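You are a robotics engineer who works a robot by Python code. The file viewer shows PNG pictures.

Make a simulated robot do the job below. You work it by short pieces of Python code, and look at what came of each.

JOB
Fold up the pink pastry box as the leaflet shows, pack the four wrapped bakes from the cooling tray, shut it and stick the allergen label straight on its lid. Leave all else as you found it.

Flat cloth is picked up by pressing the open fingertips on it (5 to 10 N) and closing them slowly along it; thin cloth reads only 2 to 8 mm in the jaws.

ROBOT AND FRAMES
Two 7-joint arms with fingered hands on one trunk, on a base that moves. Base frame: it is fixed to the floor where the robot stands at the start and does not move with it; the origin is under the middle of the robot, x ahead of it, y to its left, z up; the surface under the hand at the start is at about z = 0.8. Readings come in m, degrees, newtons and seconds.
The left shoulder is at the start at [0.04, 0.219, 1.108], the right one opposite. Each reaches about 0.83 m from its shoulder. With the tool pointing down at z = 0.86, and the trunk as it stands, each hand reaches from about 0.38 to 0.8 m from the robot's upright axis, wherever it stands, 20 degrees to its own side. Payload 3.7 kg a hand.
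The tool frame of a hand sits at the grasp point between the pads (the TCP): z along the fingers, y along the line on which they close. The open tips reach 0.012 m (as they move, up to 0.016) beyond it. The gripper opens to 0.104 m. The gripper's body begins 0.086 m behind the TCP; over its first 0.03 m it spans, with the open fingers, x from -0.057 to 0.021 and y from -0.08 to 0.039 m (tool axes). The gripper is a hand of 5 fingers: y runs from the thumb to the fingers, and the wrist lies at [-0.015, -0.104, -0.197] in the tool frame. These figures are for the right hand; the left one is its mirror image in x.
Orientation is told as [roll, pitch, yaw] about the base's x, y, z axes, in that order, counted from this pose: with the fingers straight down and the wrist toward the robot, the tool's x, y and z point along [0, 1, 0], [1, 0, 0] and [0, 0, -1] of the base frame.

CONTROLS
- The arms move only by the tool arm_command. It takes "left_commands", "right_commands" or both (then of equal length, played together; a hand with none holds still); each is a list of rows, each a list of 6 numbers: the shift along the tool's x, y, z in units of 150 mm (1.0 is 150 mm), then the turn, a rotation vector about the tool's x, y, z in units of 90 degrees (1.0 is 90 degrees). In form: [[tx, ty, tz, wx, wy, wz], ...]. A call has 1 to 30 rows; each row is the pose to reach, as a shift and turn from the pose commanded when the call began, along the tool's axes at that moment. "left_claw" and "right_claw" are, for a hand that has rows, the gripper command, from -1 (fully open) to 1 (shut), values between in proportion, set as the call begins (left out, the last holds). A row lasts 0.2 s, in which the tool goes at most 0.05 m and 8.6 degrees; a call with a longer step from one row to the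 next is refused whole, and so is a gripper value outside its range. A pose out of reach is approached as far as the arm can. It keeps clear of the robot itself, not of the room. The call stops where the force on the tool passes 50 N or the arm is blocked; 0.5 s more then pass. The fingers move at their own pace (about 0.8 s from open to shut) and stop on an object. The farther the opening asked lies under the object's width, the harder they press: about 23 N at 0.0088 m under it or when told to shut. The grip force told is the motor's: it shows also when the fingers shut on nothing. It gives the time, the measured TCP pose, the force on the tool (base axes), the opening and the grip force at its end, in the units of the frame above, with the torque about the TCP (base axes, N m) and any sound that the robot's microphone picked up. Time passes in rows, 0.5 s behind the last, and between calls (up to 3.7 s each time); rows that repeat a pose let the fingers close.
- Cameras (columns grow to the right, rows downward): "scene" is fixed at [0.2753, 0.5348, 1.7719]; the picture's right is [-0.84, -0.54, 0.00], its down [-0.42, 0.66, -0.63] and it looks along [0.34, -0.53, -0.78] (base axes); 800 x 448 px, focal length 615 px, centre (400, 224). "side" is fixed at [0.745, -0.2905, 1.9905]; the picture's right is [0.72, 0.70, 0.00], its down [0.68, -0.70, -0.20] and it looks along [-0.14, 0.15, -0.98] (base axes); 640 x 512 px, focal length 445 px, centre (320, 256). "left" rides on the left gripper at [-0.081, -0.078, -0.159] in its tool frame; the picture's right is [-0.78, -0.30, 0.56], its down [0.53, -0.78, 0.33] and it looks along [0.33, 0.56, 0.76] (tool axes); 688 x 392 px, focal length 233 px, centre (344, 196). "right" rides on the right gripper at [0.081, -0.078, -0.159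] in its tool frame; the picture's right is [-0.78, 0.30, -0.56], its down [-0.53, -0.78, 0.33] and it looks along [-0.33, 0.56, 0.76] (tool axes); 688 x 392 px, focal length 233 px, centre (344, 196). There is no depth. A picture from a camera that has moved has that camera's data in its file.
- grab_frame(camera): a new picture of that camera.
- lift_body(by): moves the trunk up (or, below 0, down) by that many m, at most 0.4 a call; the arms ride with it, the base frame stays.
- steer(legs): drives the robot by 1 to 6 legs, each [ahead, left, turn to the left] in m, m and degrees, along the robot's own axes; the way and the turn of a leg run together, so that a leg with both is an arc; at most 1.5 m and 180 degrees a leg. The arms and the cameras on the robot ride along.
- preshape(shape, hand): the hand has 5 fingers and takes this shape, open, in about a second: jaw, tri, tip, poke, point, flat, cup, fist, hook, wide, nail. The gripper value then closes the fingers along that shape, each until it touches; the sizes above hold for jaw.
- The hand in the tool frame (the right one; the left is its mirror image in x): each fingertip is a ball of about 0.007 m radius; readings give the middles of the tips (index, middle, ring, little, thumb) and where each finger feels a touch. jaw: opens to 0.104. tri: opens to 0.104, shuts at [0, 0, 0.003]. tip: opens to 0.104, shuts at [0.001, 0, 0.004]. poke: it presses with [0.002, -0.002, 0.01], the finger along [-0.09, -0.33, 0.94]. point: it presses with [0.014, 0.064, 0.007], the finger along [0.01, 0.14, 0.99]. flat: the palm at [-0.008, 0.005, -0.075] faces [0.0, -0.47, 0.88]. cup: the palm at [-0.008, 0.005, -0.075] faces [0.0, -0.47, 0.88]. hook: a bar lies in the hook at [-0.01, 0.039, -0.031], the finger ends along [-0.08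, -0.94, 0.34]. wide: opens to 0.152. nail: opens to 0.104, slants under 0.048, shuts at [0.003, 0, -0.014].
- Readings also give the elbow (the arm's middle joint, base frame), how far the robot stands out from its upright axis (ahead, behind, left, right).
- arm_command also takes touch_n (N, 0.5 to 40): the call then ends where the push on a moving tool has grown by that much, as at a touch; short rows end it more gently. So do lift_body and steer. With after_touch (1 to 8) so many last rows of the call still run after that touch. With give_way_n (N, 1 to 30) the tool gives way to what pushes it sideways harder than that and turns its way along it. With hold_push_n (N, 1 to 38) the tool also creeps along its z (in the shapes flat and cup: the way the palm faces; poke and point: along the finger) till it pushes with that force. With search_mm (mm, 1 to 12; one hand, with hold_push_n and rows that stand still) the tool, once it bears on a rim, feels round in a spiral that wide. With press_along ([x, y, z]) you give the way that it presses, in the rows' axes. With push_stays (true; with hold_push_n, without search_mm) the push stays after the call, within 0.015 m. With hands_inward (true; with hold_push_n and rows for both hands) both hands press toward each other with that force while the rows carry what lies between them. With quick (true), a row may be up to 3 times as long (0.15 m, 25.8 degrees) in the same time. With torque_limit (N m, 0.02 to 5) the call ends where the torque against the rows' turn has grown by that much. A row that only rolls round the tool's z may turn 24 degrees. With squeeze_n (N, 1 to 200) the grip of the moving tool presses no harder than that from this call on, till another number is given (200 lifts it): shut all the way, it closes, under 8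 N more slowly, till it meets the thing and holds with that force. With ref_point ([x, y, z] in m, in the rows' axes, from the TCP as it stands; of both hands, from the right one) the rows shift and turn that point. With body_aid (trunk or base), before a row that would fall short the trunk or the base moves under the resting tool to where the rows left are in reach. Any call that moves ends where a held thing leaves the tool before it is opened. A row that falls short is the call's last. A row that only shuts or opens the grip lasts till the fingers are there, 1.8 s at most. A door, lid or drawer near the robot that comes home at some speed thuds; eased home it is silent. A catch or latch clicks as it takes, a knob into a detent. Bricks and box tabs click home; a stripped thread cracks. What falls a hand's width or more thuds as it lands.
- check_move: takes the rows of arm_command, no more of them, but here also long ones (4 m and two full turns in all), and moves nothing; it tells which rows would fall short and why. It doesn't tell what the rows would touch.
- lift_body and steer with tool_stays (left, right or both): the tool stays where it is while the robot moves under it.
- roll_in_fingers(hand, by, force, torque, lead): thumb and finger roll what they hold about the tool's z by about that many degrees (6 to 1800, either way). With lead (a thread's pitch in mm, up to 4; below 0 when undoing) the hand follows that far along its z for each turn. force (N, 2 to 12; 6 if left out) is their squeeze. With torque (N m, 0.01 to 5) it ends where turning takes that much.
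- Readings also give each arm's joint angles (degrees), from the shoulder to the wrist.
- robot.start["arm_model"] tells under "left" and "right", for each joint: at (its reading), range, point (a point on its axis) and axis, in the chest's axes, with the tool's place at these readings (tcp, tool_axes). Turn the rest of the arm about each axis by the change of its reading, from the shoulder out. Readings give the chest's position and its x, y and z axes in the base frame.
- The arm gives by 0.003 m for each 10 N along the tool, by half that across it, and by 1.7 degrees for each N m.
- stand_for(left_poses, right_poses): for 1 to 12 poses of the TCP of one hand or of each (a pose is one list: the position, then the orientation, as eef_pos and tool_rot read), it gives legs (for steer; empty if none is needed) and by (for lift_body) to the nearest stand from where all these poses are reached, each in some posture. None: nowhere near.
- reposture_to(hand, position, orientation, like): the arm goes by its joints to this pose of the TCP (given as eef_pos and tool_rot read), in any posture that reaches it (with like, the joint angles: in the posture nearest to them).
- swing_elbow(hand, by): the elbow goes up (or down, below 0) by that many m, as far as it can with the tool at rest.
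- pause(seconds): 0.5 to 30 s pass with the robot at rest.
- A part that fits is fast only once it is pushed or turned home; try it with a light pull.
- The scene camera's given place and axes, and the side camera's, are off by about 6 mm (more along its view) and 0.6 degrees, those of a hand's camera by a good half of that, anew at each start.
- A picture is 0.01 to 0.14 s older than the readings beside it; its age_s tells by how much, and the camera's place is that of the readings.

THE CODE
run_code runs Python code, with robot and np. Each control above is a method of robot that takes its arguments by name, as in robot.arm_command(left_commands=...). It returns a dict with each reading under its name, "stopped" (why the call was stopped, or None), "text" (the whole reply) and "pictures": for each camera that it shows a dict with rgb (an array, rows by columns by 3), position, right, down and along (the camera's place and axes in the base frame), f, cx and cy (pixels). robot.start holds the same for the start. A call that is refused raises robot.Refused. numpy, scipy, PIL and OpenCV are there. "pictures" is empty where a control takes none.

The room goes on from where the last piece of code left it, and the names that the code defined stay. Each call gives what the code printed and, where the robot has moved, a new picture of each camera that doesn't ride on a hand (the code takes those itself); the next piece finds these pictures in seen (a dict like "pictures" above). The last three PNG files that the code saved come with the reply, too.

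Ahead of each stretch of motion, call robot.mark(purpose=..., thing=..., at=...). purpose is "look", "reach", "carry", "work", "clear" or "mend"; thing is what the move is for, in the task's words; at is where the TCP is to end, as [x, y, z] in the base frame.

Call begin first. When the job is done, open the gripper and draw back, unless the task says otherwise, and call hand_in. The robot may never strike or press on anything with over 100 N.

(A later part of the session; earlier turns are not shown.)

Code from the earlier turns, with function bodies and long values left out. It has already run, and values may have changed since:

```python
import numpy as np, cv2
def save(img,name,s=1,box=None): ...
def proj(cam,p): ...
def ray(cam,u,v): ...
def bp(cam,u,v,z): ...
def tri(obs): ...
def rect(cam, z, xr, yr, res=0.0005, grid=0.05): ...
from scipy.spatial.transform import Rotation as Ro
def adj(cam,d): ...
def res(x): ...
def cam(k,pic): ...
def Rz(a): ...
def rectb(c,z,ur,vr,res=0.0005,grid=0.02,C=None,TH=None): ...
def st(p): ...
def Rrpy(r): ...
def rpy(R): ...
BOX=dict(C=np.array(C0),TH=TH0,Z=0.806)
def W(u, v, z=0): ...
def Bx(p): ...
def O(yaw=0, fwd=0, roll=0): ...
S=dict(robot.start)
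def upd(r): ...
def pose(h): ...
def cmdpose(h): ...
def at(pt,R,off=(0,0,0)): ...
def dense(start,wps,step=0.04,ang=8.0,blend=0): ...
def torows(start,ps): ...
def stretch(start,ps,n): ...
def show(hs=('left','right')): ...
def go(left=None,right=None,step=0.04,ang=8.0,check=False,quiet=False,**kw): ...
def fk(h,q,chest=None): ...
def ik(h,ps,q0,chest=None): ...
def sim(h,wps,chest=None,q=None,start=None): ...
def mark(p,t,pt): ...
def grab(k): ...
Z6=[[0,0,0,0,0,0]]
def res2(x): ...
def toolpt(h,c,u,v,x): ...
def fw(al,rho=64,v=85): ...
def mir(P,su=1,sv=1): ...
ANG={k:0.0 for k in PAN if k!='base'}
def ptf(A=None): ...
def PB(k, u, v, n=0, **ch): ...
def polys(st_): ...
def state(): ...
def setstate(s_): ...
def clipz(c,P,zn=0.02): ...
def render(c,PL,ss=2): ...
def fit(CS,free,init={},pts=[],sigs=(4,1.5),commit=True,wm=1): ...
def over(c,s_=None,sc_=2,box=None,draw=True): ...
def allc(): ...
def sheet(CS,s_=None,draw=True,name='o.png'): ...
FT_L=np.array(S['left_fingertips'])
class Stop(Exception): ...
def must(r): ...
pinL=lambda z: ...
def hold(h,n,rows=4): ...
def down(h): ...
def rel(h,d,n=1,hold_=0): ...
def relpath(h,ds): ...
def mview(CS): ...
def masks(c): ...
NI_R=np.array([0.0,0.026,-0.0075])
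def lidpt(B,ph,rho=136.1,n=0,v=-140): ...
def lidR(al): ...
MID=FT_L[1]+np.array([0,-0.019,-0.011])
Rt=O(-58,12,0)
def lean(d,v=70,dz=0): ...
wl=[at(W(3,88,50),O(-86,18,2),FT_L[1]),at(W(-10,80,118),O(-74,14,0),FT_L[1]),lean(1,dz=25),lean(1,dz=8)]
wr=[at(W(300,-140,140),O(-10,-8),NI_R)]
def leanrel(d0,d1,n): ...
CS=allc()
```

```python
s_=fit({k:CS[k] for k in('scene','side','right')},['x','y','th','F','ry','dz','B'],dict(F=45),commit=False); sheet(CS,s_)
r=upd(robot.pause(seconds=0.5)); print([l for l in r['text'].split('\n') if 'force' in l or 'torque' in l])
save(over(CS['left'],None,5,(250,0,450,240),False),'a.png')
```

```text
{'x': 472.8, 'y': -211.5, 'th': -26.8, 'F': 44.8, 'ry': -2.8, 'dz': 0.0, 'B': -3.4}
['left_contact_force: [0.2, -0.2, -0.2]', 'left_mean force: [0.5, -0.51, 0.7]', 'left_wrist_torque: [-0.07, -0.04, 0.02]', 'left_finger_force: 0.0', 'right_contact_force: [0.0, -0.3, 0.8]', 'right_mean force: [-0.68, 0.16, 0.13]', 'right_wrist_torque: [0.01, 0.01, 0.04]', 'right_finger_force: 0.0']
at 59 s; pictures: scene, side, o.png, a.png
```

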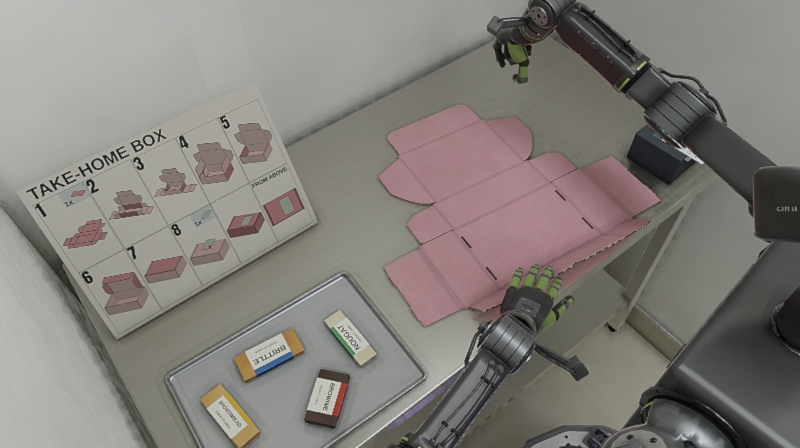

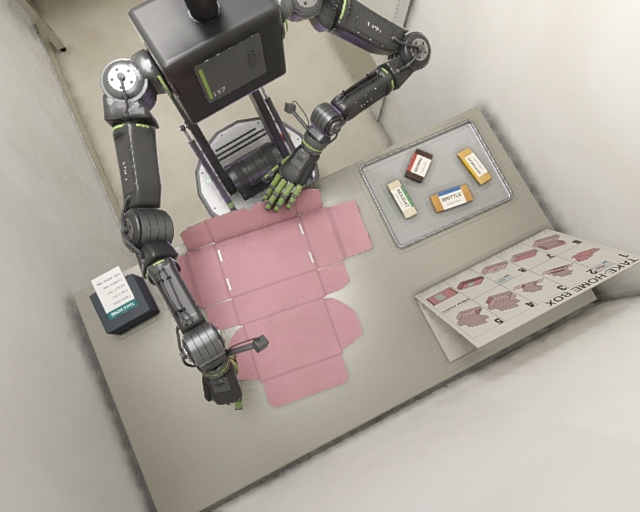

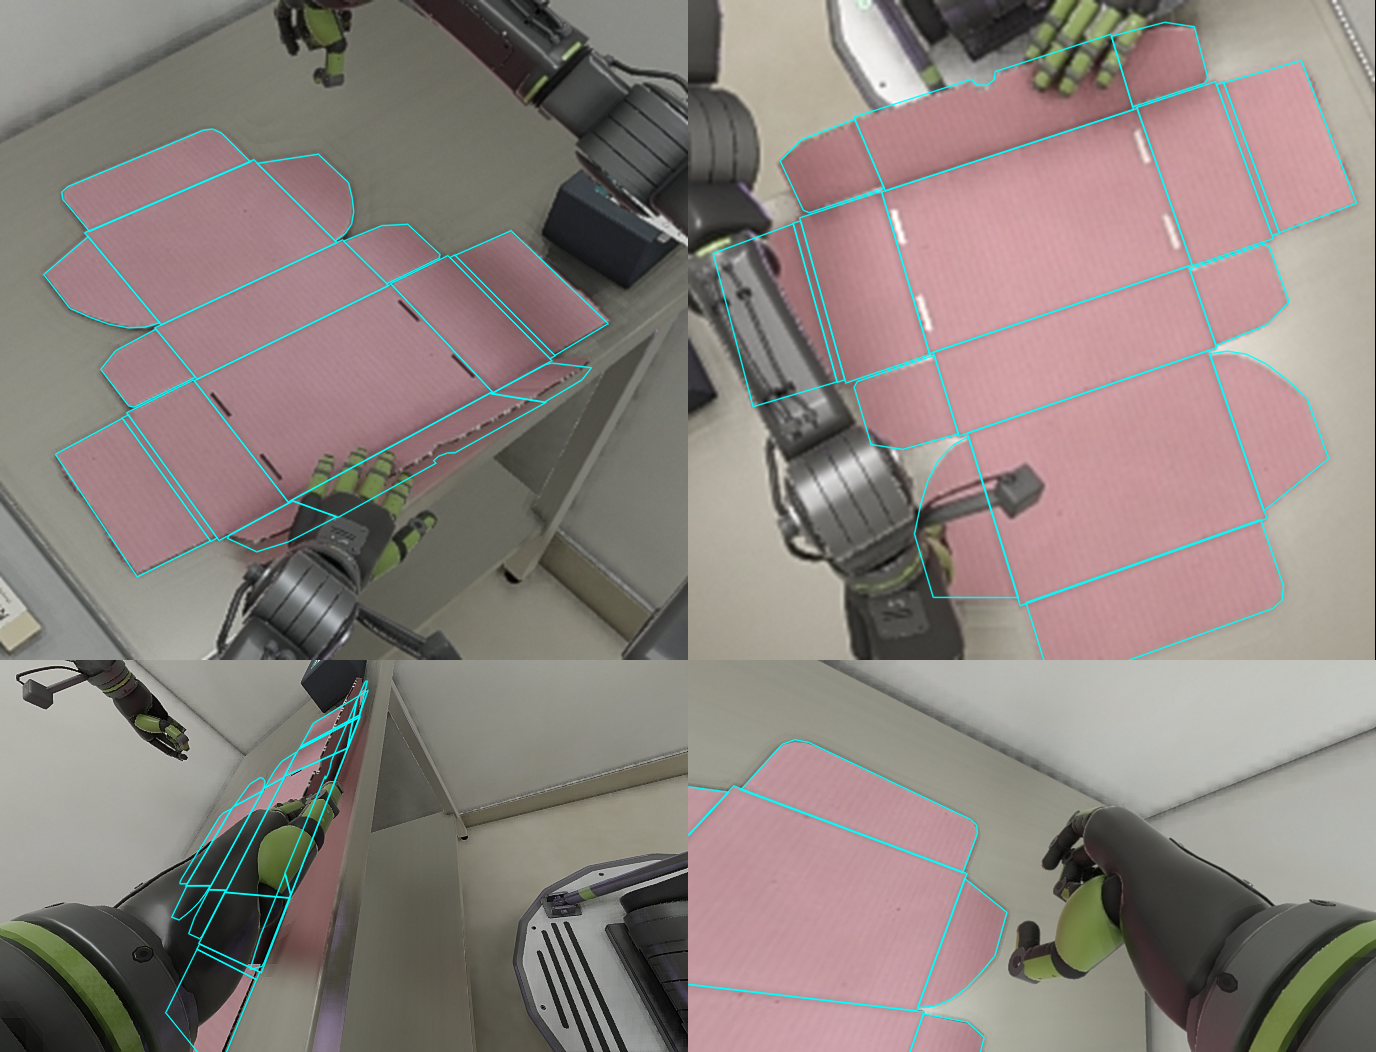

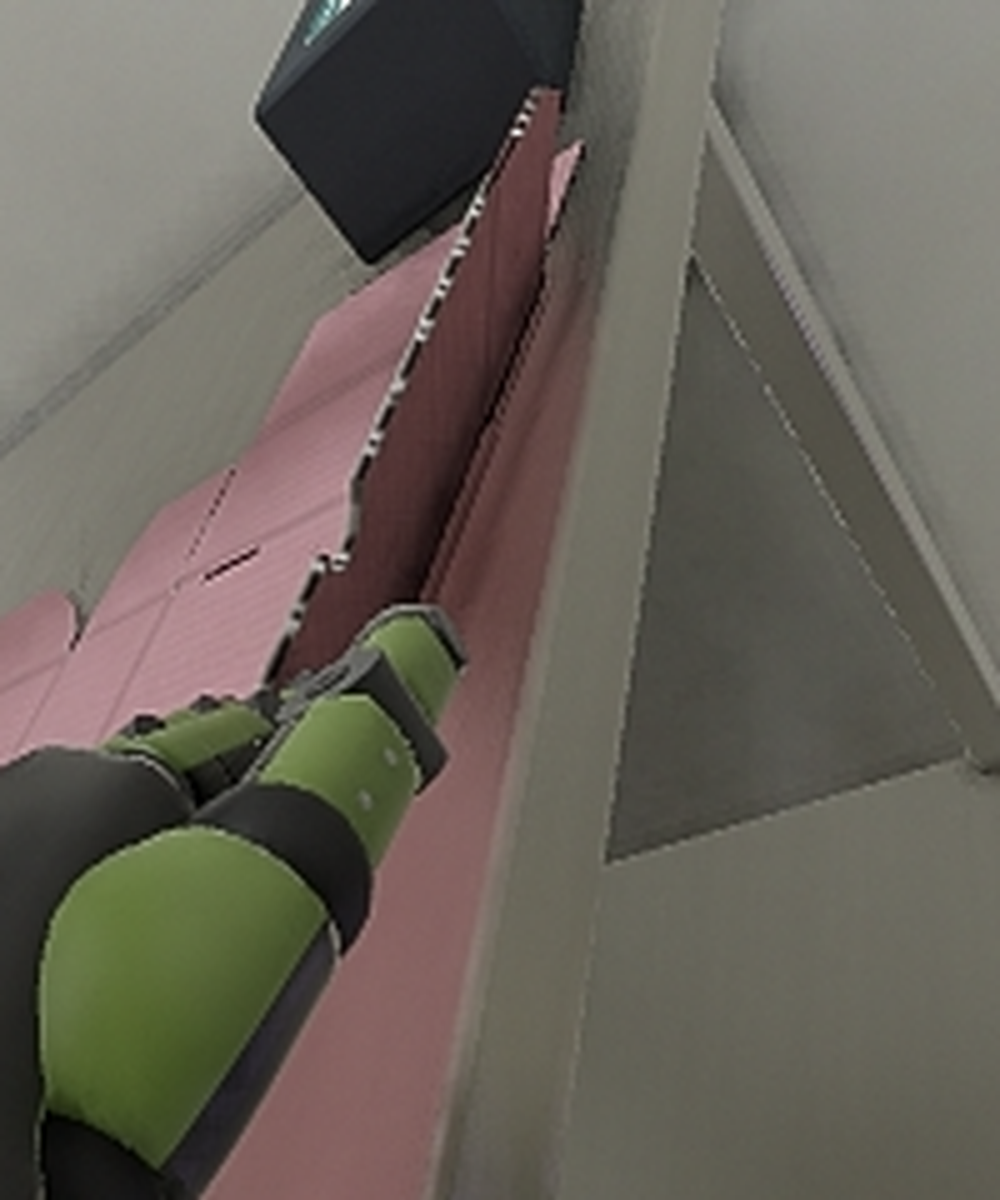

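```python
a=np.radians(-20.1)
BOX.update(C=np.array([0.4712,-0.2125]),TH=np.radians(-26.8)); ANG.update(F=51)
mark('carry','pink pastry box',pose('left')[0]+Rz(a)@[-0.095,-0.005,0])
r=upd(robot.steer(legs=[[-0.082,0.004,0]])); print(r['stopped'],S['robot x, y, heading']); show(['left'])
CS=allc(); s_=fit({k:CS[k] for k in('scene','side','right')},['x','y','th','F'],dict(x=402,y=-178,th=-21),sigs=(10,4,1.5)); sheet(CS); print(st(BOX['C']))
```

```text
None [-0.0088, 0.0713, -13.2]
left box [-251.8  115.2    8.7] rot [0.2, -11.7, -84.6] F(box) [ 0.5  0.3 -0.6] gap 0.0 grip 0.0 flat elbow t,z 0.521 0.9655 q [51.7, 45.7, -78.3, 133.4, 47.3, -48.1, 16.0]
   index [-215.5   36.9   47.3] middle [-189.3   35.7   49.8] thumb [-261.    54.8   65.7]
   t 60.7 stopped None []
{'x': 395.4, 'y': -172.0, 'th': -18.2, 'F': 59.9}
[ 0.43039807 -0.0256273 ]
at 61 s; pictures: scene, side, o.png
```

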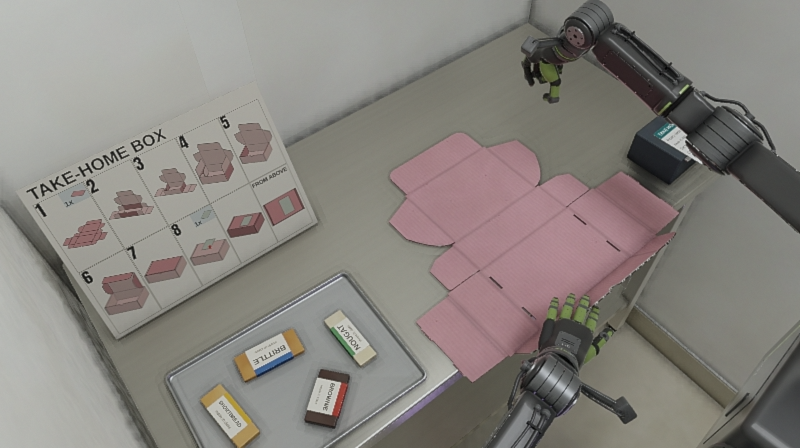

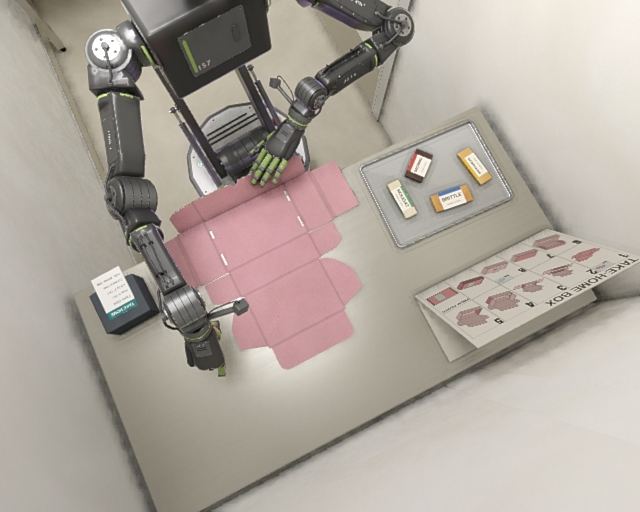

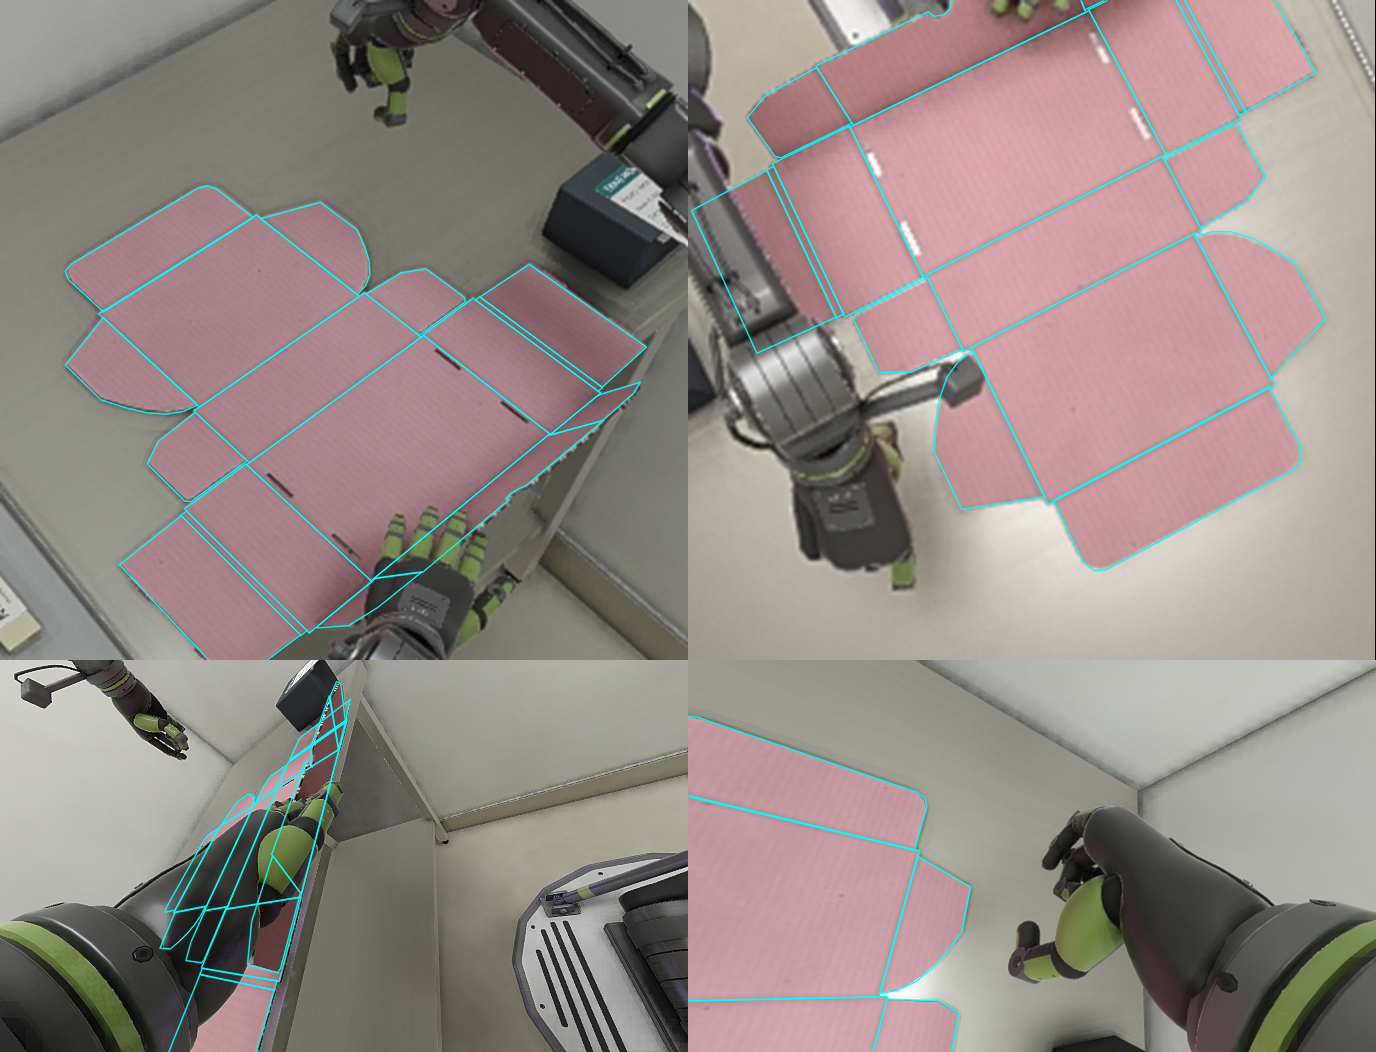

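```python
def sheet(CS,s_=None,draw=True,name='o.png'):
    c1=proj(CS['scene'],W(60,0,60)); c2=proj(CS['side'],W(60,0,60))
    x0=int(np.clip(c1[0]-172,0,800-344)); y0=int(np.clip(c1[1]-165,0,448-330)); x1=int(np.clip(c2[0]-114,0,640-229)); y1=int(np.clip(c2[1]-115,0,512-220))
    a_=over(CS['scene'],s_,2,(x0,y0,x0+344,y0+330),draw); b=over(CS['side'],s_,3,(x1,y1,x1+229,y1+220),draw)
    top=np.zeros((660,1376,3),np.uint8); top[:,:688]=a_; top[:,688:688+687]=b
    save(np.vstack([top,np.hstack([over(CS['left'],s_,1,None,draw),over(CS['right'],s_,1,None,draw)])]),name)
FT_L=np.array(S['left_fingertips'])
Rl=O(-88,22,3); pinL=lambda z,u=-12,v=84: at(W(u,v,z),Rl,FT_L[1])
print('tips in pin pose',[np.round(Bx(pinL(7)[0]+Rl@t)) for t in FT_L])
wl=[at(W(-95,55,105),O(-62,12),FT_L[1]),at(W(-25,75,110),O(-80,16,2),FT_L[1]),pinL(60,-6),pinL(16)]
wr=[at(W(312,-140,135),O(-14,-10),NI_R)]
mark('reach','pink pastry box floor',wl[-1][0])
must(go(left=wl,right=wr))
r=go(left=[pinL(1)],step=0.006,touch_n=2.5)
CS=allc(); s_=fit({k:CS[k] for k in('scene','side','right')},['x','y','th','F']); sheet(CS)
```

```text
tips in pin pose [array([-34.,  97.,   1.]), array([-12.,  84.,   7.]), array([10., 94.,  9.]), array([ 30., 122.,  11.]), array([-66., 138.,  11.])]
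left box [-25.5 175.2 -43. ] rot [2.7, -22.1, -106.1] F(box) [-0.7 -0.9  0.2] gap 0.0 grip 0.1 flat elbow t,z 0.496 0.9423 q [49.3, 39.3, -69.1, 91.0, 112.2, -46.9, -70.5]
   index [-35.1  96.4  11.2] middle [-13.   85.3  16.6] thumb [-66.2 137.9  19.7]
right box [ 284.7 -133.7  131.7] rot [0.1, 9.9, -32.3] F(box) [-0.  -0.2 -0.5] gap 0.0451 grip 0.1 nail elbow t,z -0.162 1.1429 q [93.6, 7.0, 36.6, 0.5, -42.7, -67.3, 12.8]
   index [ 315.9 -140.7  140.3] middle [ 287.9 -143.7  178.4] thumb [ 258.  -126.   152.3]
   t 65.2 stopped None []
left box [-24.  174.6 -50.8] rot [2.9, -22.5, -106.0] F(box) [0.5 0.6 1.6] gap 0.0 grip 0.1 flat elbow t,z 0.492 0.9409 q [48.3, 38.9, -68.5, 90.1, 112.4, -46.9, -71.8]
   index [-33.4  94.6   5.5] middle [-11.4  85.2   9.4] thumb [-64.7 137.7  12. ]
   t 66.5 stopped stopped in row 3 (left hand): the force on the tool changed by as much as was asked; the commanded pose now lies on the row's line, as far along as the tool got ['left_touch: [[-0.0122, 0.0916, -0.0167], -, -, -, -]']
{'x': 396.3, 'y': -172.1, 'th': -17.8, 'F': 63.7}
at 66 s; pictures: scene, side, o.png
```

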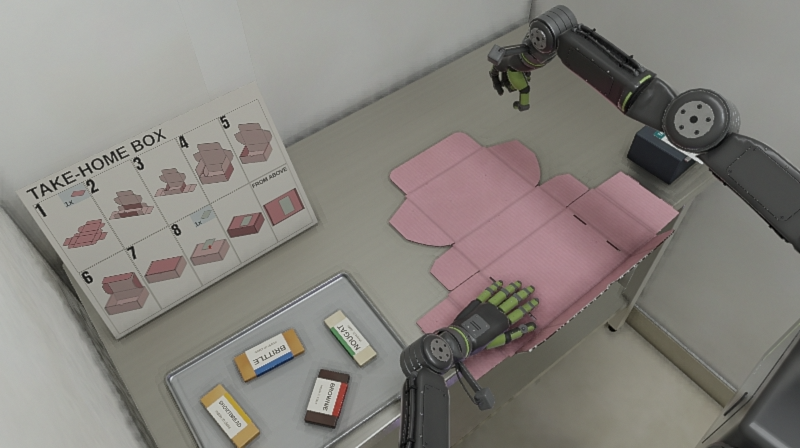

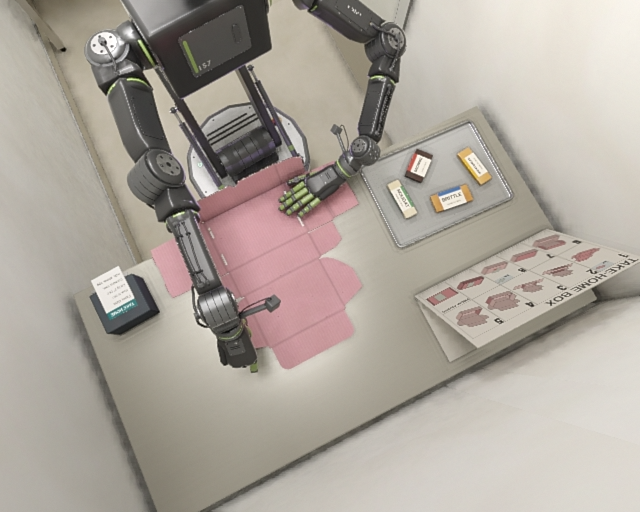

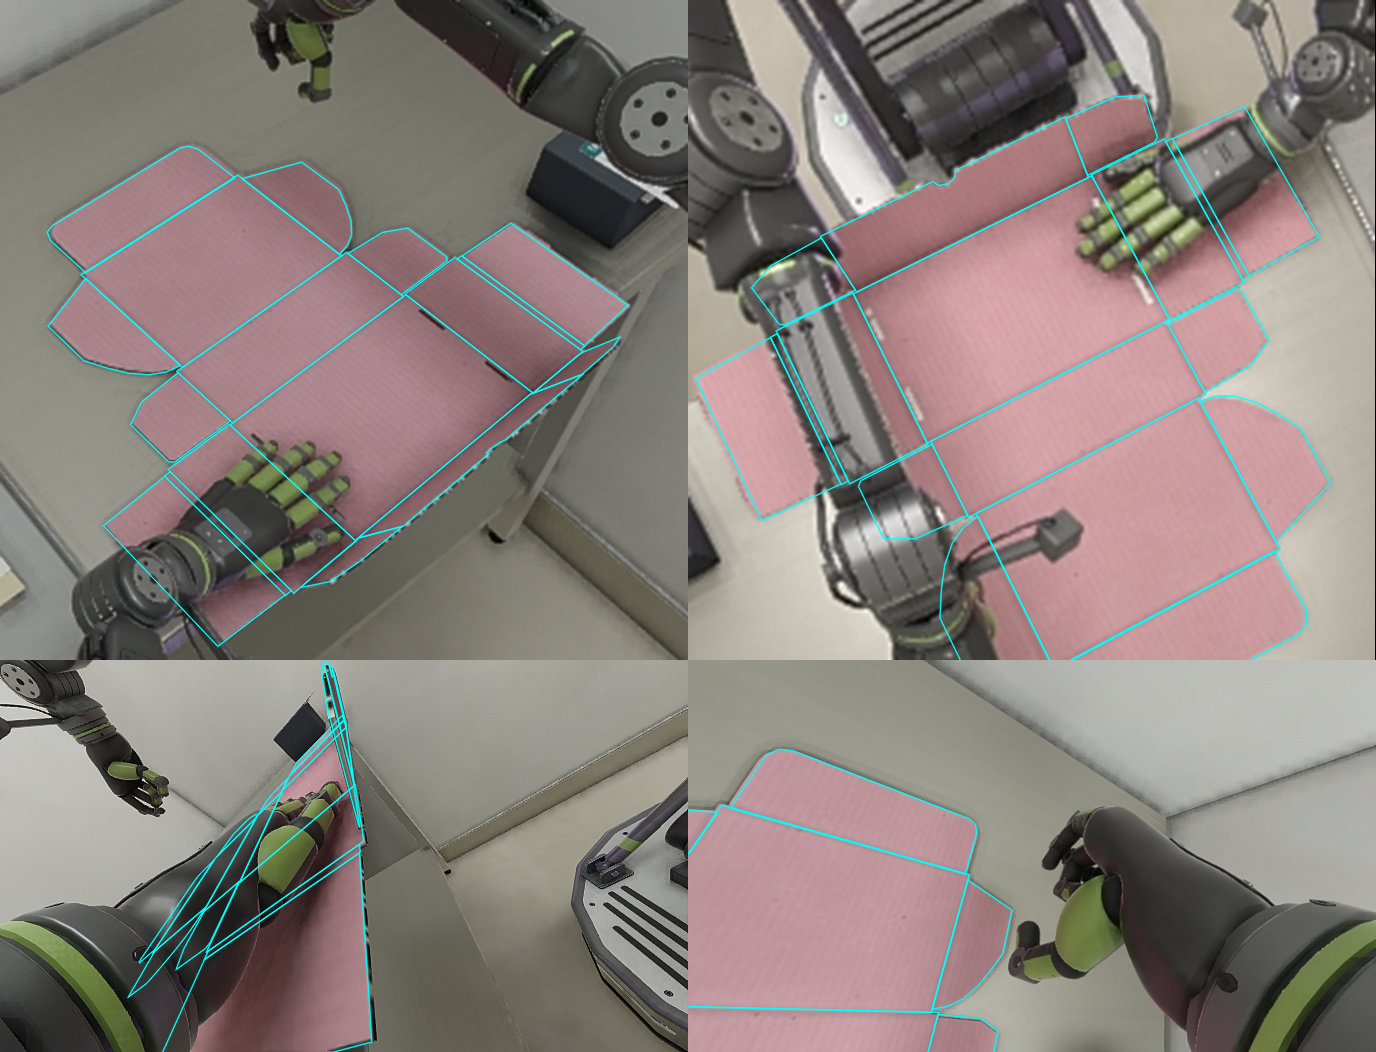

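```python
def about(ps,pt,axis,deg,shift=(0,0,0)):
    Rm=Ro.from_rotvec(Rz(BOX['TH'])@np.array(axis,float)*np.radians(deg)).as_matrix()
    return (pt+Rm@(ps[0]-pt)+Rz(BOX['TH'])@np.array(shift,float)/1000,Rm@ps[1])
PIN0=cmdpose('left'); EDGE=W(-42,100,-2)
wl=[about(PIN0,EDGE,(0,-1,0),d,(0,0,-2*min(d/16,1))) for d in range(4,33,4)]
mark('work','tip the box up at the table edge',wl[-1][0])
r=go(left=wl+wl[-1:],step=0.02); print(S['left_fingertips'])
CS=allc(); s_=fit({k:CS[k] for k in('scene','side','right')},['x','y','th','ry','dz','B','lid'],dict(ry=-15,dz=11,B=-10,lid=-4),commit=False); sheet(CS,s_)
sim('right',[at(W(300,-140,60),O(-14,-12),NI_R),at(W(265,-140,60),O(-14,-12),NI_R),at(W(150,-140,190),O(0,-6),NI_R)])
```

```text
left box [ -2.2 172.9 -31.8] rot [37.0, -19.8, -118.9] F(box) [-1.8 -1.   4.8] gap 0.0 grip 0.0 flat elbow t,z 0.51 0.9285 q [40.9, 43.8, -65.4, 101.6, 102.2, -28.4, -91.2]
   index [-42.4  92.6  12.2] middle [-24.2  83.5  25.5] thumb [-70.3 136.4   0.2]
   t 68.8 stopped None ['left_touch: [-, -, -, -, [-0.0443, 0.0578, -0.04]]']
[[-0.0119, 0.0964, -0.0241], [0.0102, 0.106, -0.0208], [0.033, 0.099, -0.024], [0.055, 0.0749, -0.0349], [-0.0396, 0.0569, -0.0468]]
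{'x': 390.9, 'y': -169.3, 'th': -18.3, 'ry': -19.2, 'dz': 19.5, 'B': 6.2, 'lid': -5.6}
right [ 84.   5.  38.   7. -41. -65.  10.] err 0.4 elbow [ 0.28 -0.26  1.09] t -0.15
right [ 85.   6.  38.   5. -41. -68.  11.] err 28.0 elbow [ 0.28 -0.27  1.1 ] t -0.15
right [100.   9.  39.   5. -37. -87.  -9.] err 128.9 elbow [ 0.26 -0.28  1.18] t -0.17
at 69 s; pictures: scene, side, o.png
```

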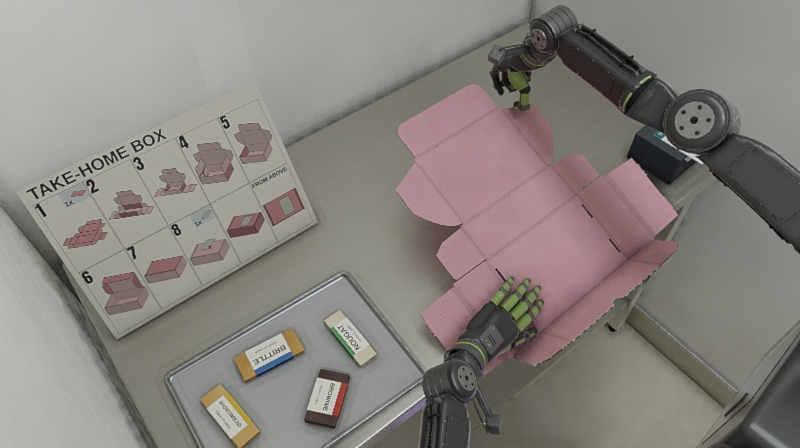

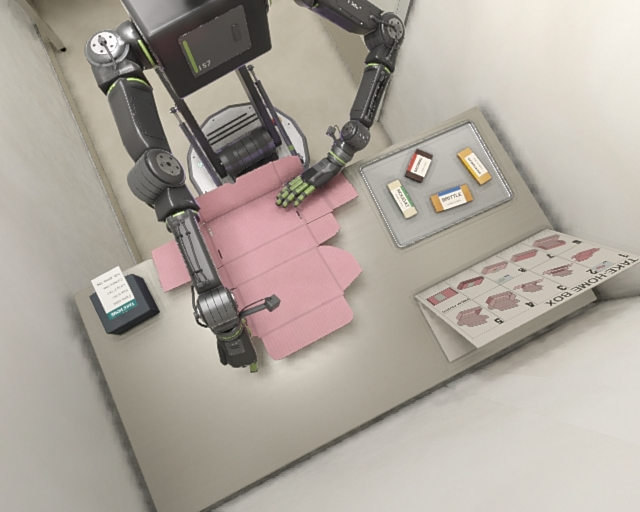

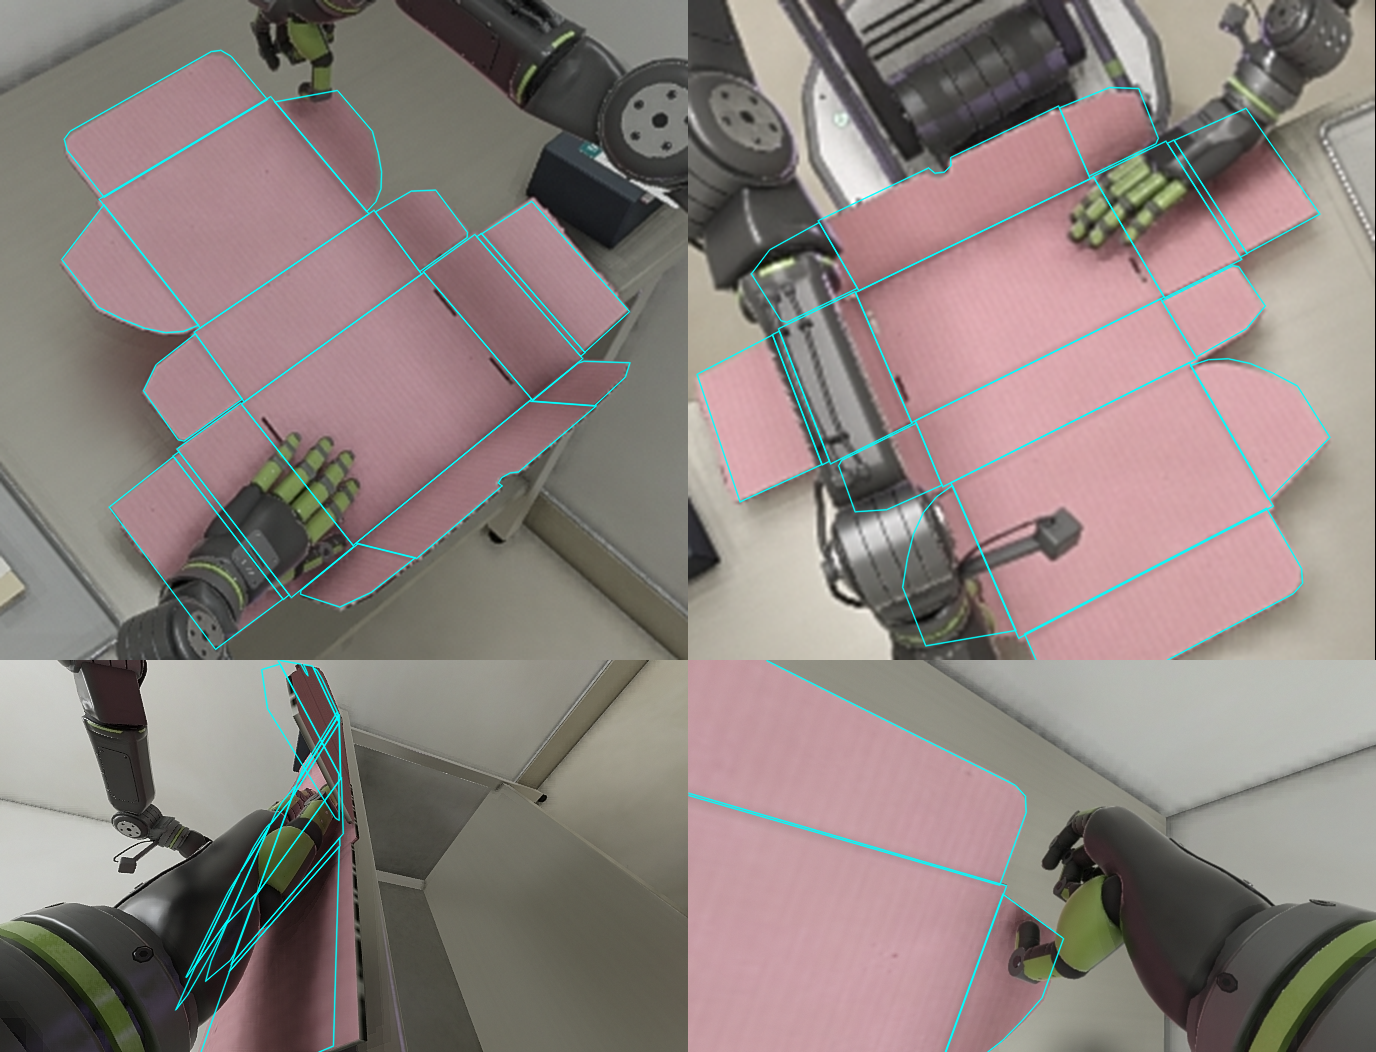

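```python
s_=fit(CS,['x','y','th','ry','dz','B','lid','F'],dict(x=391,y=-169,ry=-26,dz=19,B=-3,lid=-3),commit=False); sheet(CS,s_)
PL,T,Rw,o=polys(s_)
def fp(s_,pn,u,v,n=0):
    PL,T,Rw,o=polys(s_); return (Rw@(T[pn]@[u,v,n,1])[:3]+o)/1000
print('wing edge',Bx(fp(s_,'wR',295.3,-140)),Bx(fp(s_,'wR',235,-140)),'front crease',Bx(fp(s_,'base',-79,0)),'edge',Bx(fp(s_,'base',-45,0)))
show(['right'])
q=np.array(S['right_joint angles'])
for e in(0,5,10,15,20,25,30,40):
    qq=q.copy(); qq[3]=e; js=fk('right',qq)[2]; print(e,np.linalg.norm(js[5]-js[1]).round(4),np.round(Bx(js[5])))
go(right=[at(W(300,-140,115),O(-14,-10),NI_R),at(W(265,-140,115),O(-14,-10),NI_R),at(W(150,-140,190),O(0,-6),NI_R)],check=True)
```

```text
{'x': 391.0, 'y': -170.0, 'th': -18.2, 'ry': -23.9, 'dz': 18.3, 'B': -2.1, 'lid': -1.9, 'F': 65.4}
wing edge [ 267.94662047 -141.46710686  126.37103073] [ 211.23872919 -141.07996664  105.87334333] front crease [-77.99592624   0.89787757 -13.69458374] edge [-46.9170222    0.68570439   0.09152181]
right box [ 282.3 -137.6  130.9] rot [0.1, 9.9, -32.2] F(box) [-0.6  0.3  0.7] gap 0.0451 grip 0.0 nail elbow t,z -0.161 1.1408 q [93.5, 6.9, 36.6, 0.8, -42.6, -67.4, 12.7]
   index [ 313.5 -144.6  139.5] middle [ 285.5 -147.5  177.6] thumb [ 255.7 -129.7  151.5]
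   t 68.8 stopped None ['left_touch: [-, -, -, -, [-0.0443, 0.0578, -0.04]]']
0 0.61 [ 209. -131.  342.]
5 0.6112 [ 208. -146.  363.]
10 0.6112 [ 204. -161.  383.]
15 0.61 [ 199. -176.  403.]
20 0.6077 [ 191. -191.  423.]
25 0.6043 [ 181. -205.  442.]
30 0.5996 [ 169. -219.  460.]
40 0.587 [ 140. -244.  493.]
6 rows: every row is in reach
right fingertips at the last pose, as now bent (base frame): [[0.5, -0.351, 0.998], [0.469, -0.351, 1.035], [0.461, -0.366, 1.044], [0.457, -0.377, 1.05], [0.442, -0.332, 1.006]]
at 69 s; pictures: scene, side, o.png
```

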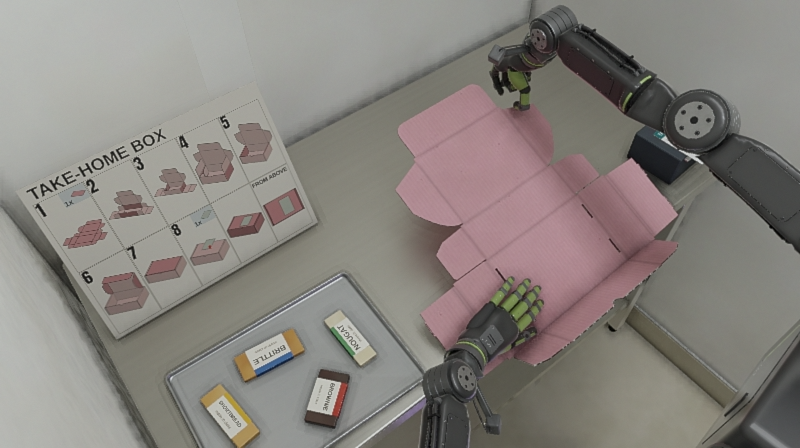

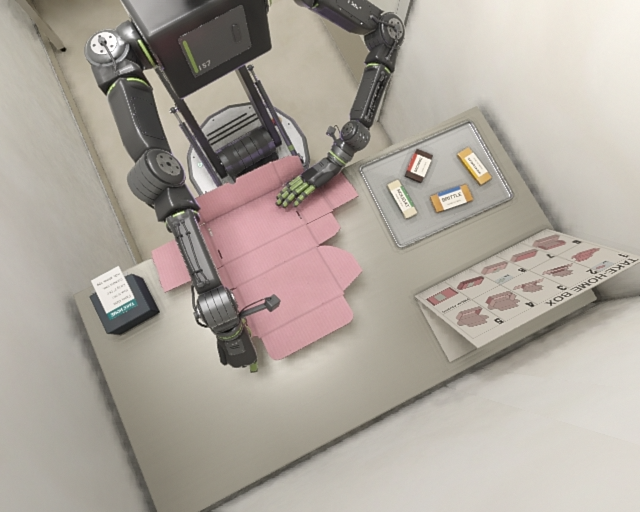

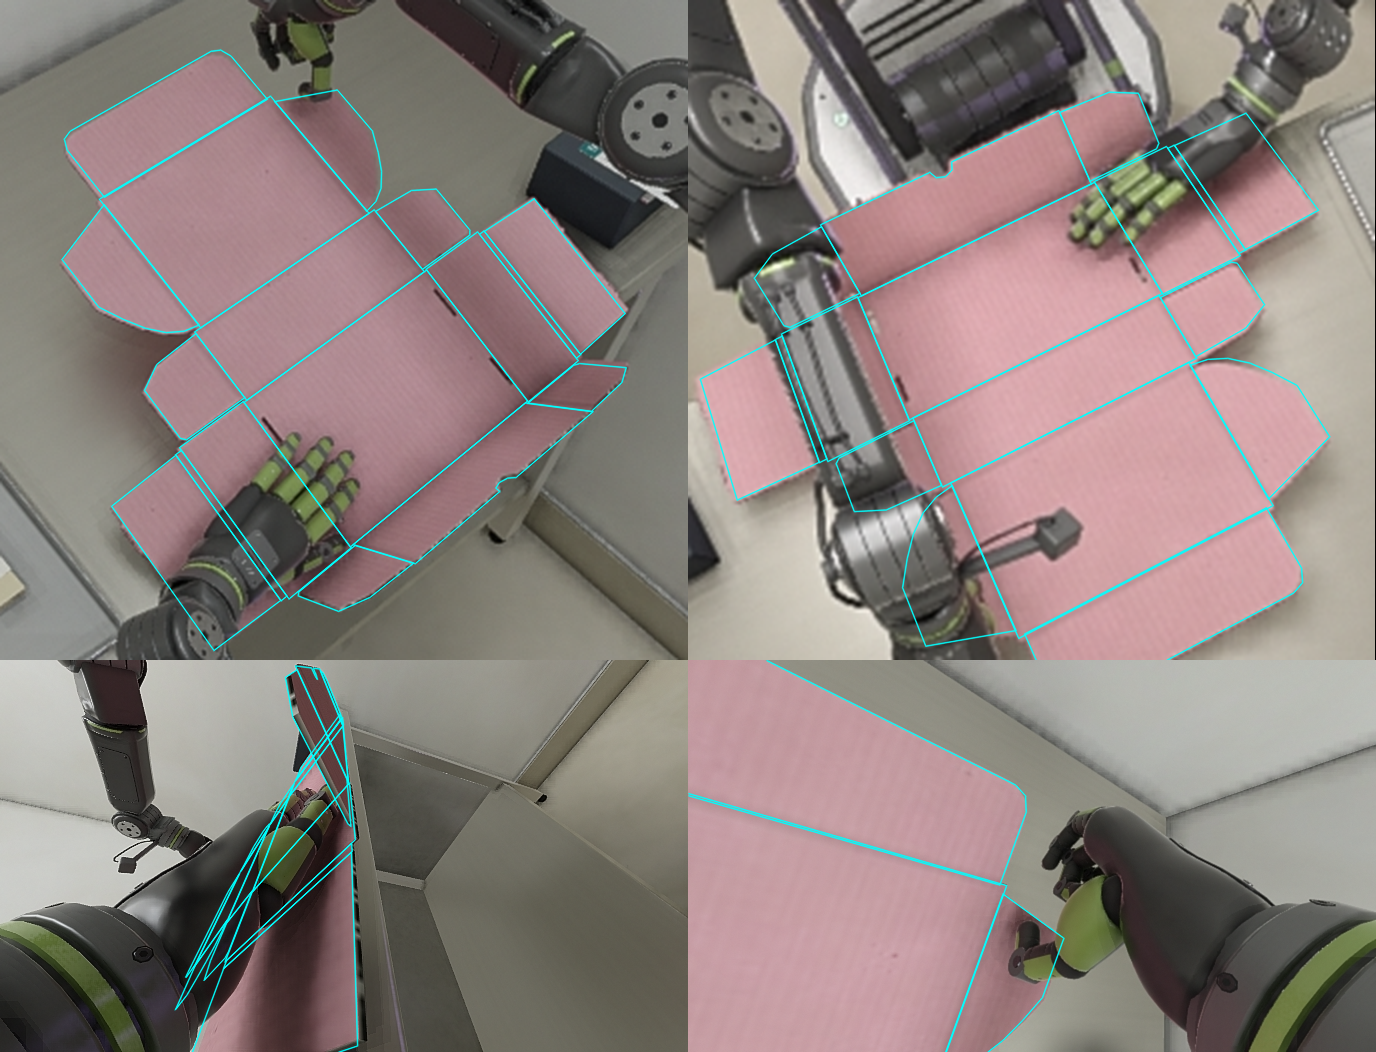

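```python
IT=np.array([0.001,0.0298,-0.014]); TT=np.array([0.001,-0.031,-0.015])
tg=at(W(288,-142,132),O(-14,-8),IT)
q1,e=ik('right',tg,np.array([72,28,-38,48,35,-80,30.])); print(np.round(q1),e)
for t in np.linspace(0,1,9):
    p,R,js=fk('right',q+(q1-q)*t); print(np.round(Bx(p+R@IT)),np.round(Bx(p+R@TT)),np.round(Bx(js[3])))
```

```text
[ 77.  22. -41.  44.  34. -83.  27.] 0.002511016588295952
[ 311. -143.  142.] [ 253. -128.  154.] [ -85. -131.  341.]
[ 312. -182.  147.] [ 256. -162.  157.] [ -84. -139.  331.]
[ 314. -211.  157.] [ 259. -187.  166.] [ -84. -145.  321.]
[ 316. -228.  169.] [ 261. -201.  175.] [ -85. -152.  310.]
[ 317. -232.  179.] [ 263. -205.  184.] [ -86. -159.  299.]
[ 317. -223.  183.] [ 263. -197.  187.] [ -88. -166.  288.]
[ 314. -203.  178.] [ 258. -180.  182.] [ -90. -173.  276.]
[ 306. -175.  162.] [ 248. -156.  167.] [ -93. -180.  264.]
[ 288. -142.  132.] [ 230. -127.  141.] [ -97. -187.  251.]
at 69 s; pictures: none, as the robot has not moved
```

```python
Rh=O(-12,-11)
wr=[at(W(292,-142,124),Rh,IT),at(W(279,-141,113),Rh,IT),at(W(257,-140,108),Rh,IT)]
mark('reach','pastry box lid',wr[-1][0])
must(go(right=wr,step=0.015))
CS=allc(); s2_=fit(CS,['x','y','th','ry','dz','B','lid'],{k:s_[k] for k in s_},commit=False); sheet(CS,s2_); save(over(CS['right'],None,6,(290,140,440,300),False),'a.png')
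print('wing edge',Bx(fp(s2_,'wR',295.3,-140)),'elbow',Bx(S['right_elbow']))
```

```text
right box [ 223.4 -134.9  100.7] rot [0.0, 10.7, -30.1] F(box) [ 1.6 -2.5  0. ] gap 0.0473 grip 0.1 nail elbow t,z -0.19 0.99 q [64.0, 14.6, -12.2, 57.3, 11.5, -94.3, 16.8]
   index [ 256.8 -141.6  107. ] middle [ 227.5 -144.8  147.4] thumb [ 196.7 -128.1  121.7]
   t 72.0 stopped None ['left_touch: [-, -, -, -, [-0.0473, 0.0568, -0.0399]]', 'right_touch: [[0.0002, 0.0312, -0.0187], [-0.01, 0.0326, -0.0222], -, -, -]']
{'x': 381.9, 'y': -168.7, 'th': -20.7, 'ry': -25.0, 'dz': 17.4, 'B': -10.7, 'lid': 5.6}
wing edge [ 254.86795232 -155.04078133  117.37907102] elbow [-110.66450297 -160.04489617  188.        ]
at 72 s; pictures: scene, side, o.png, a.png
```

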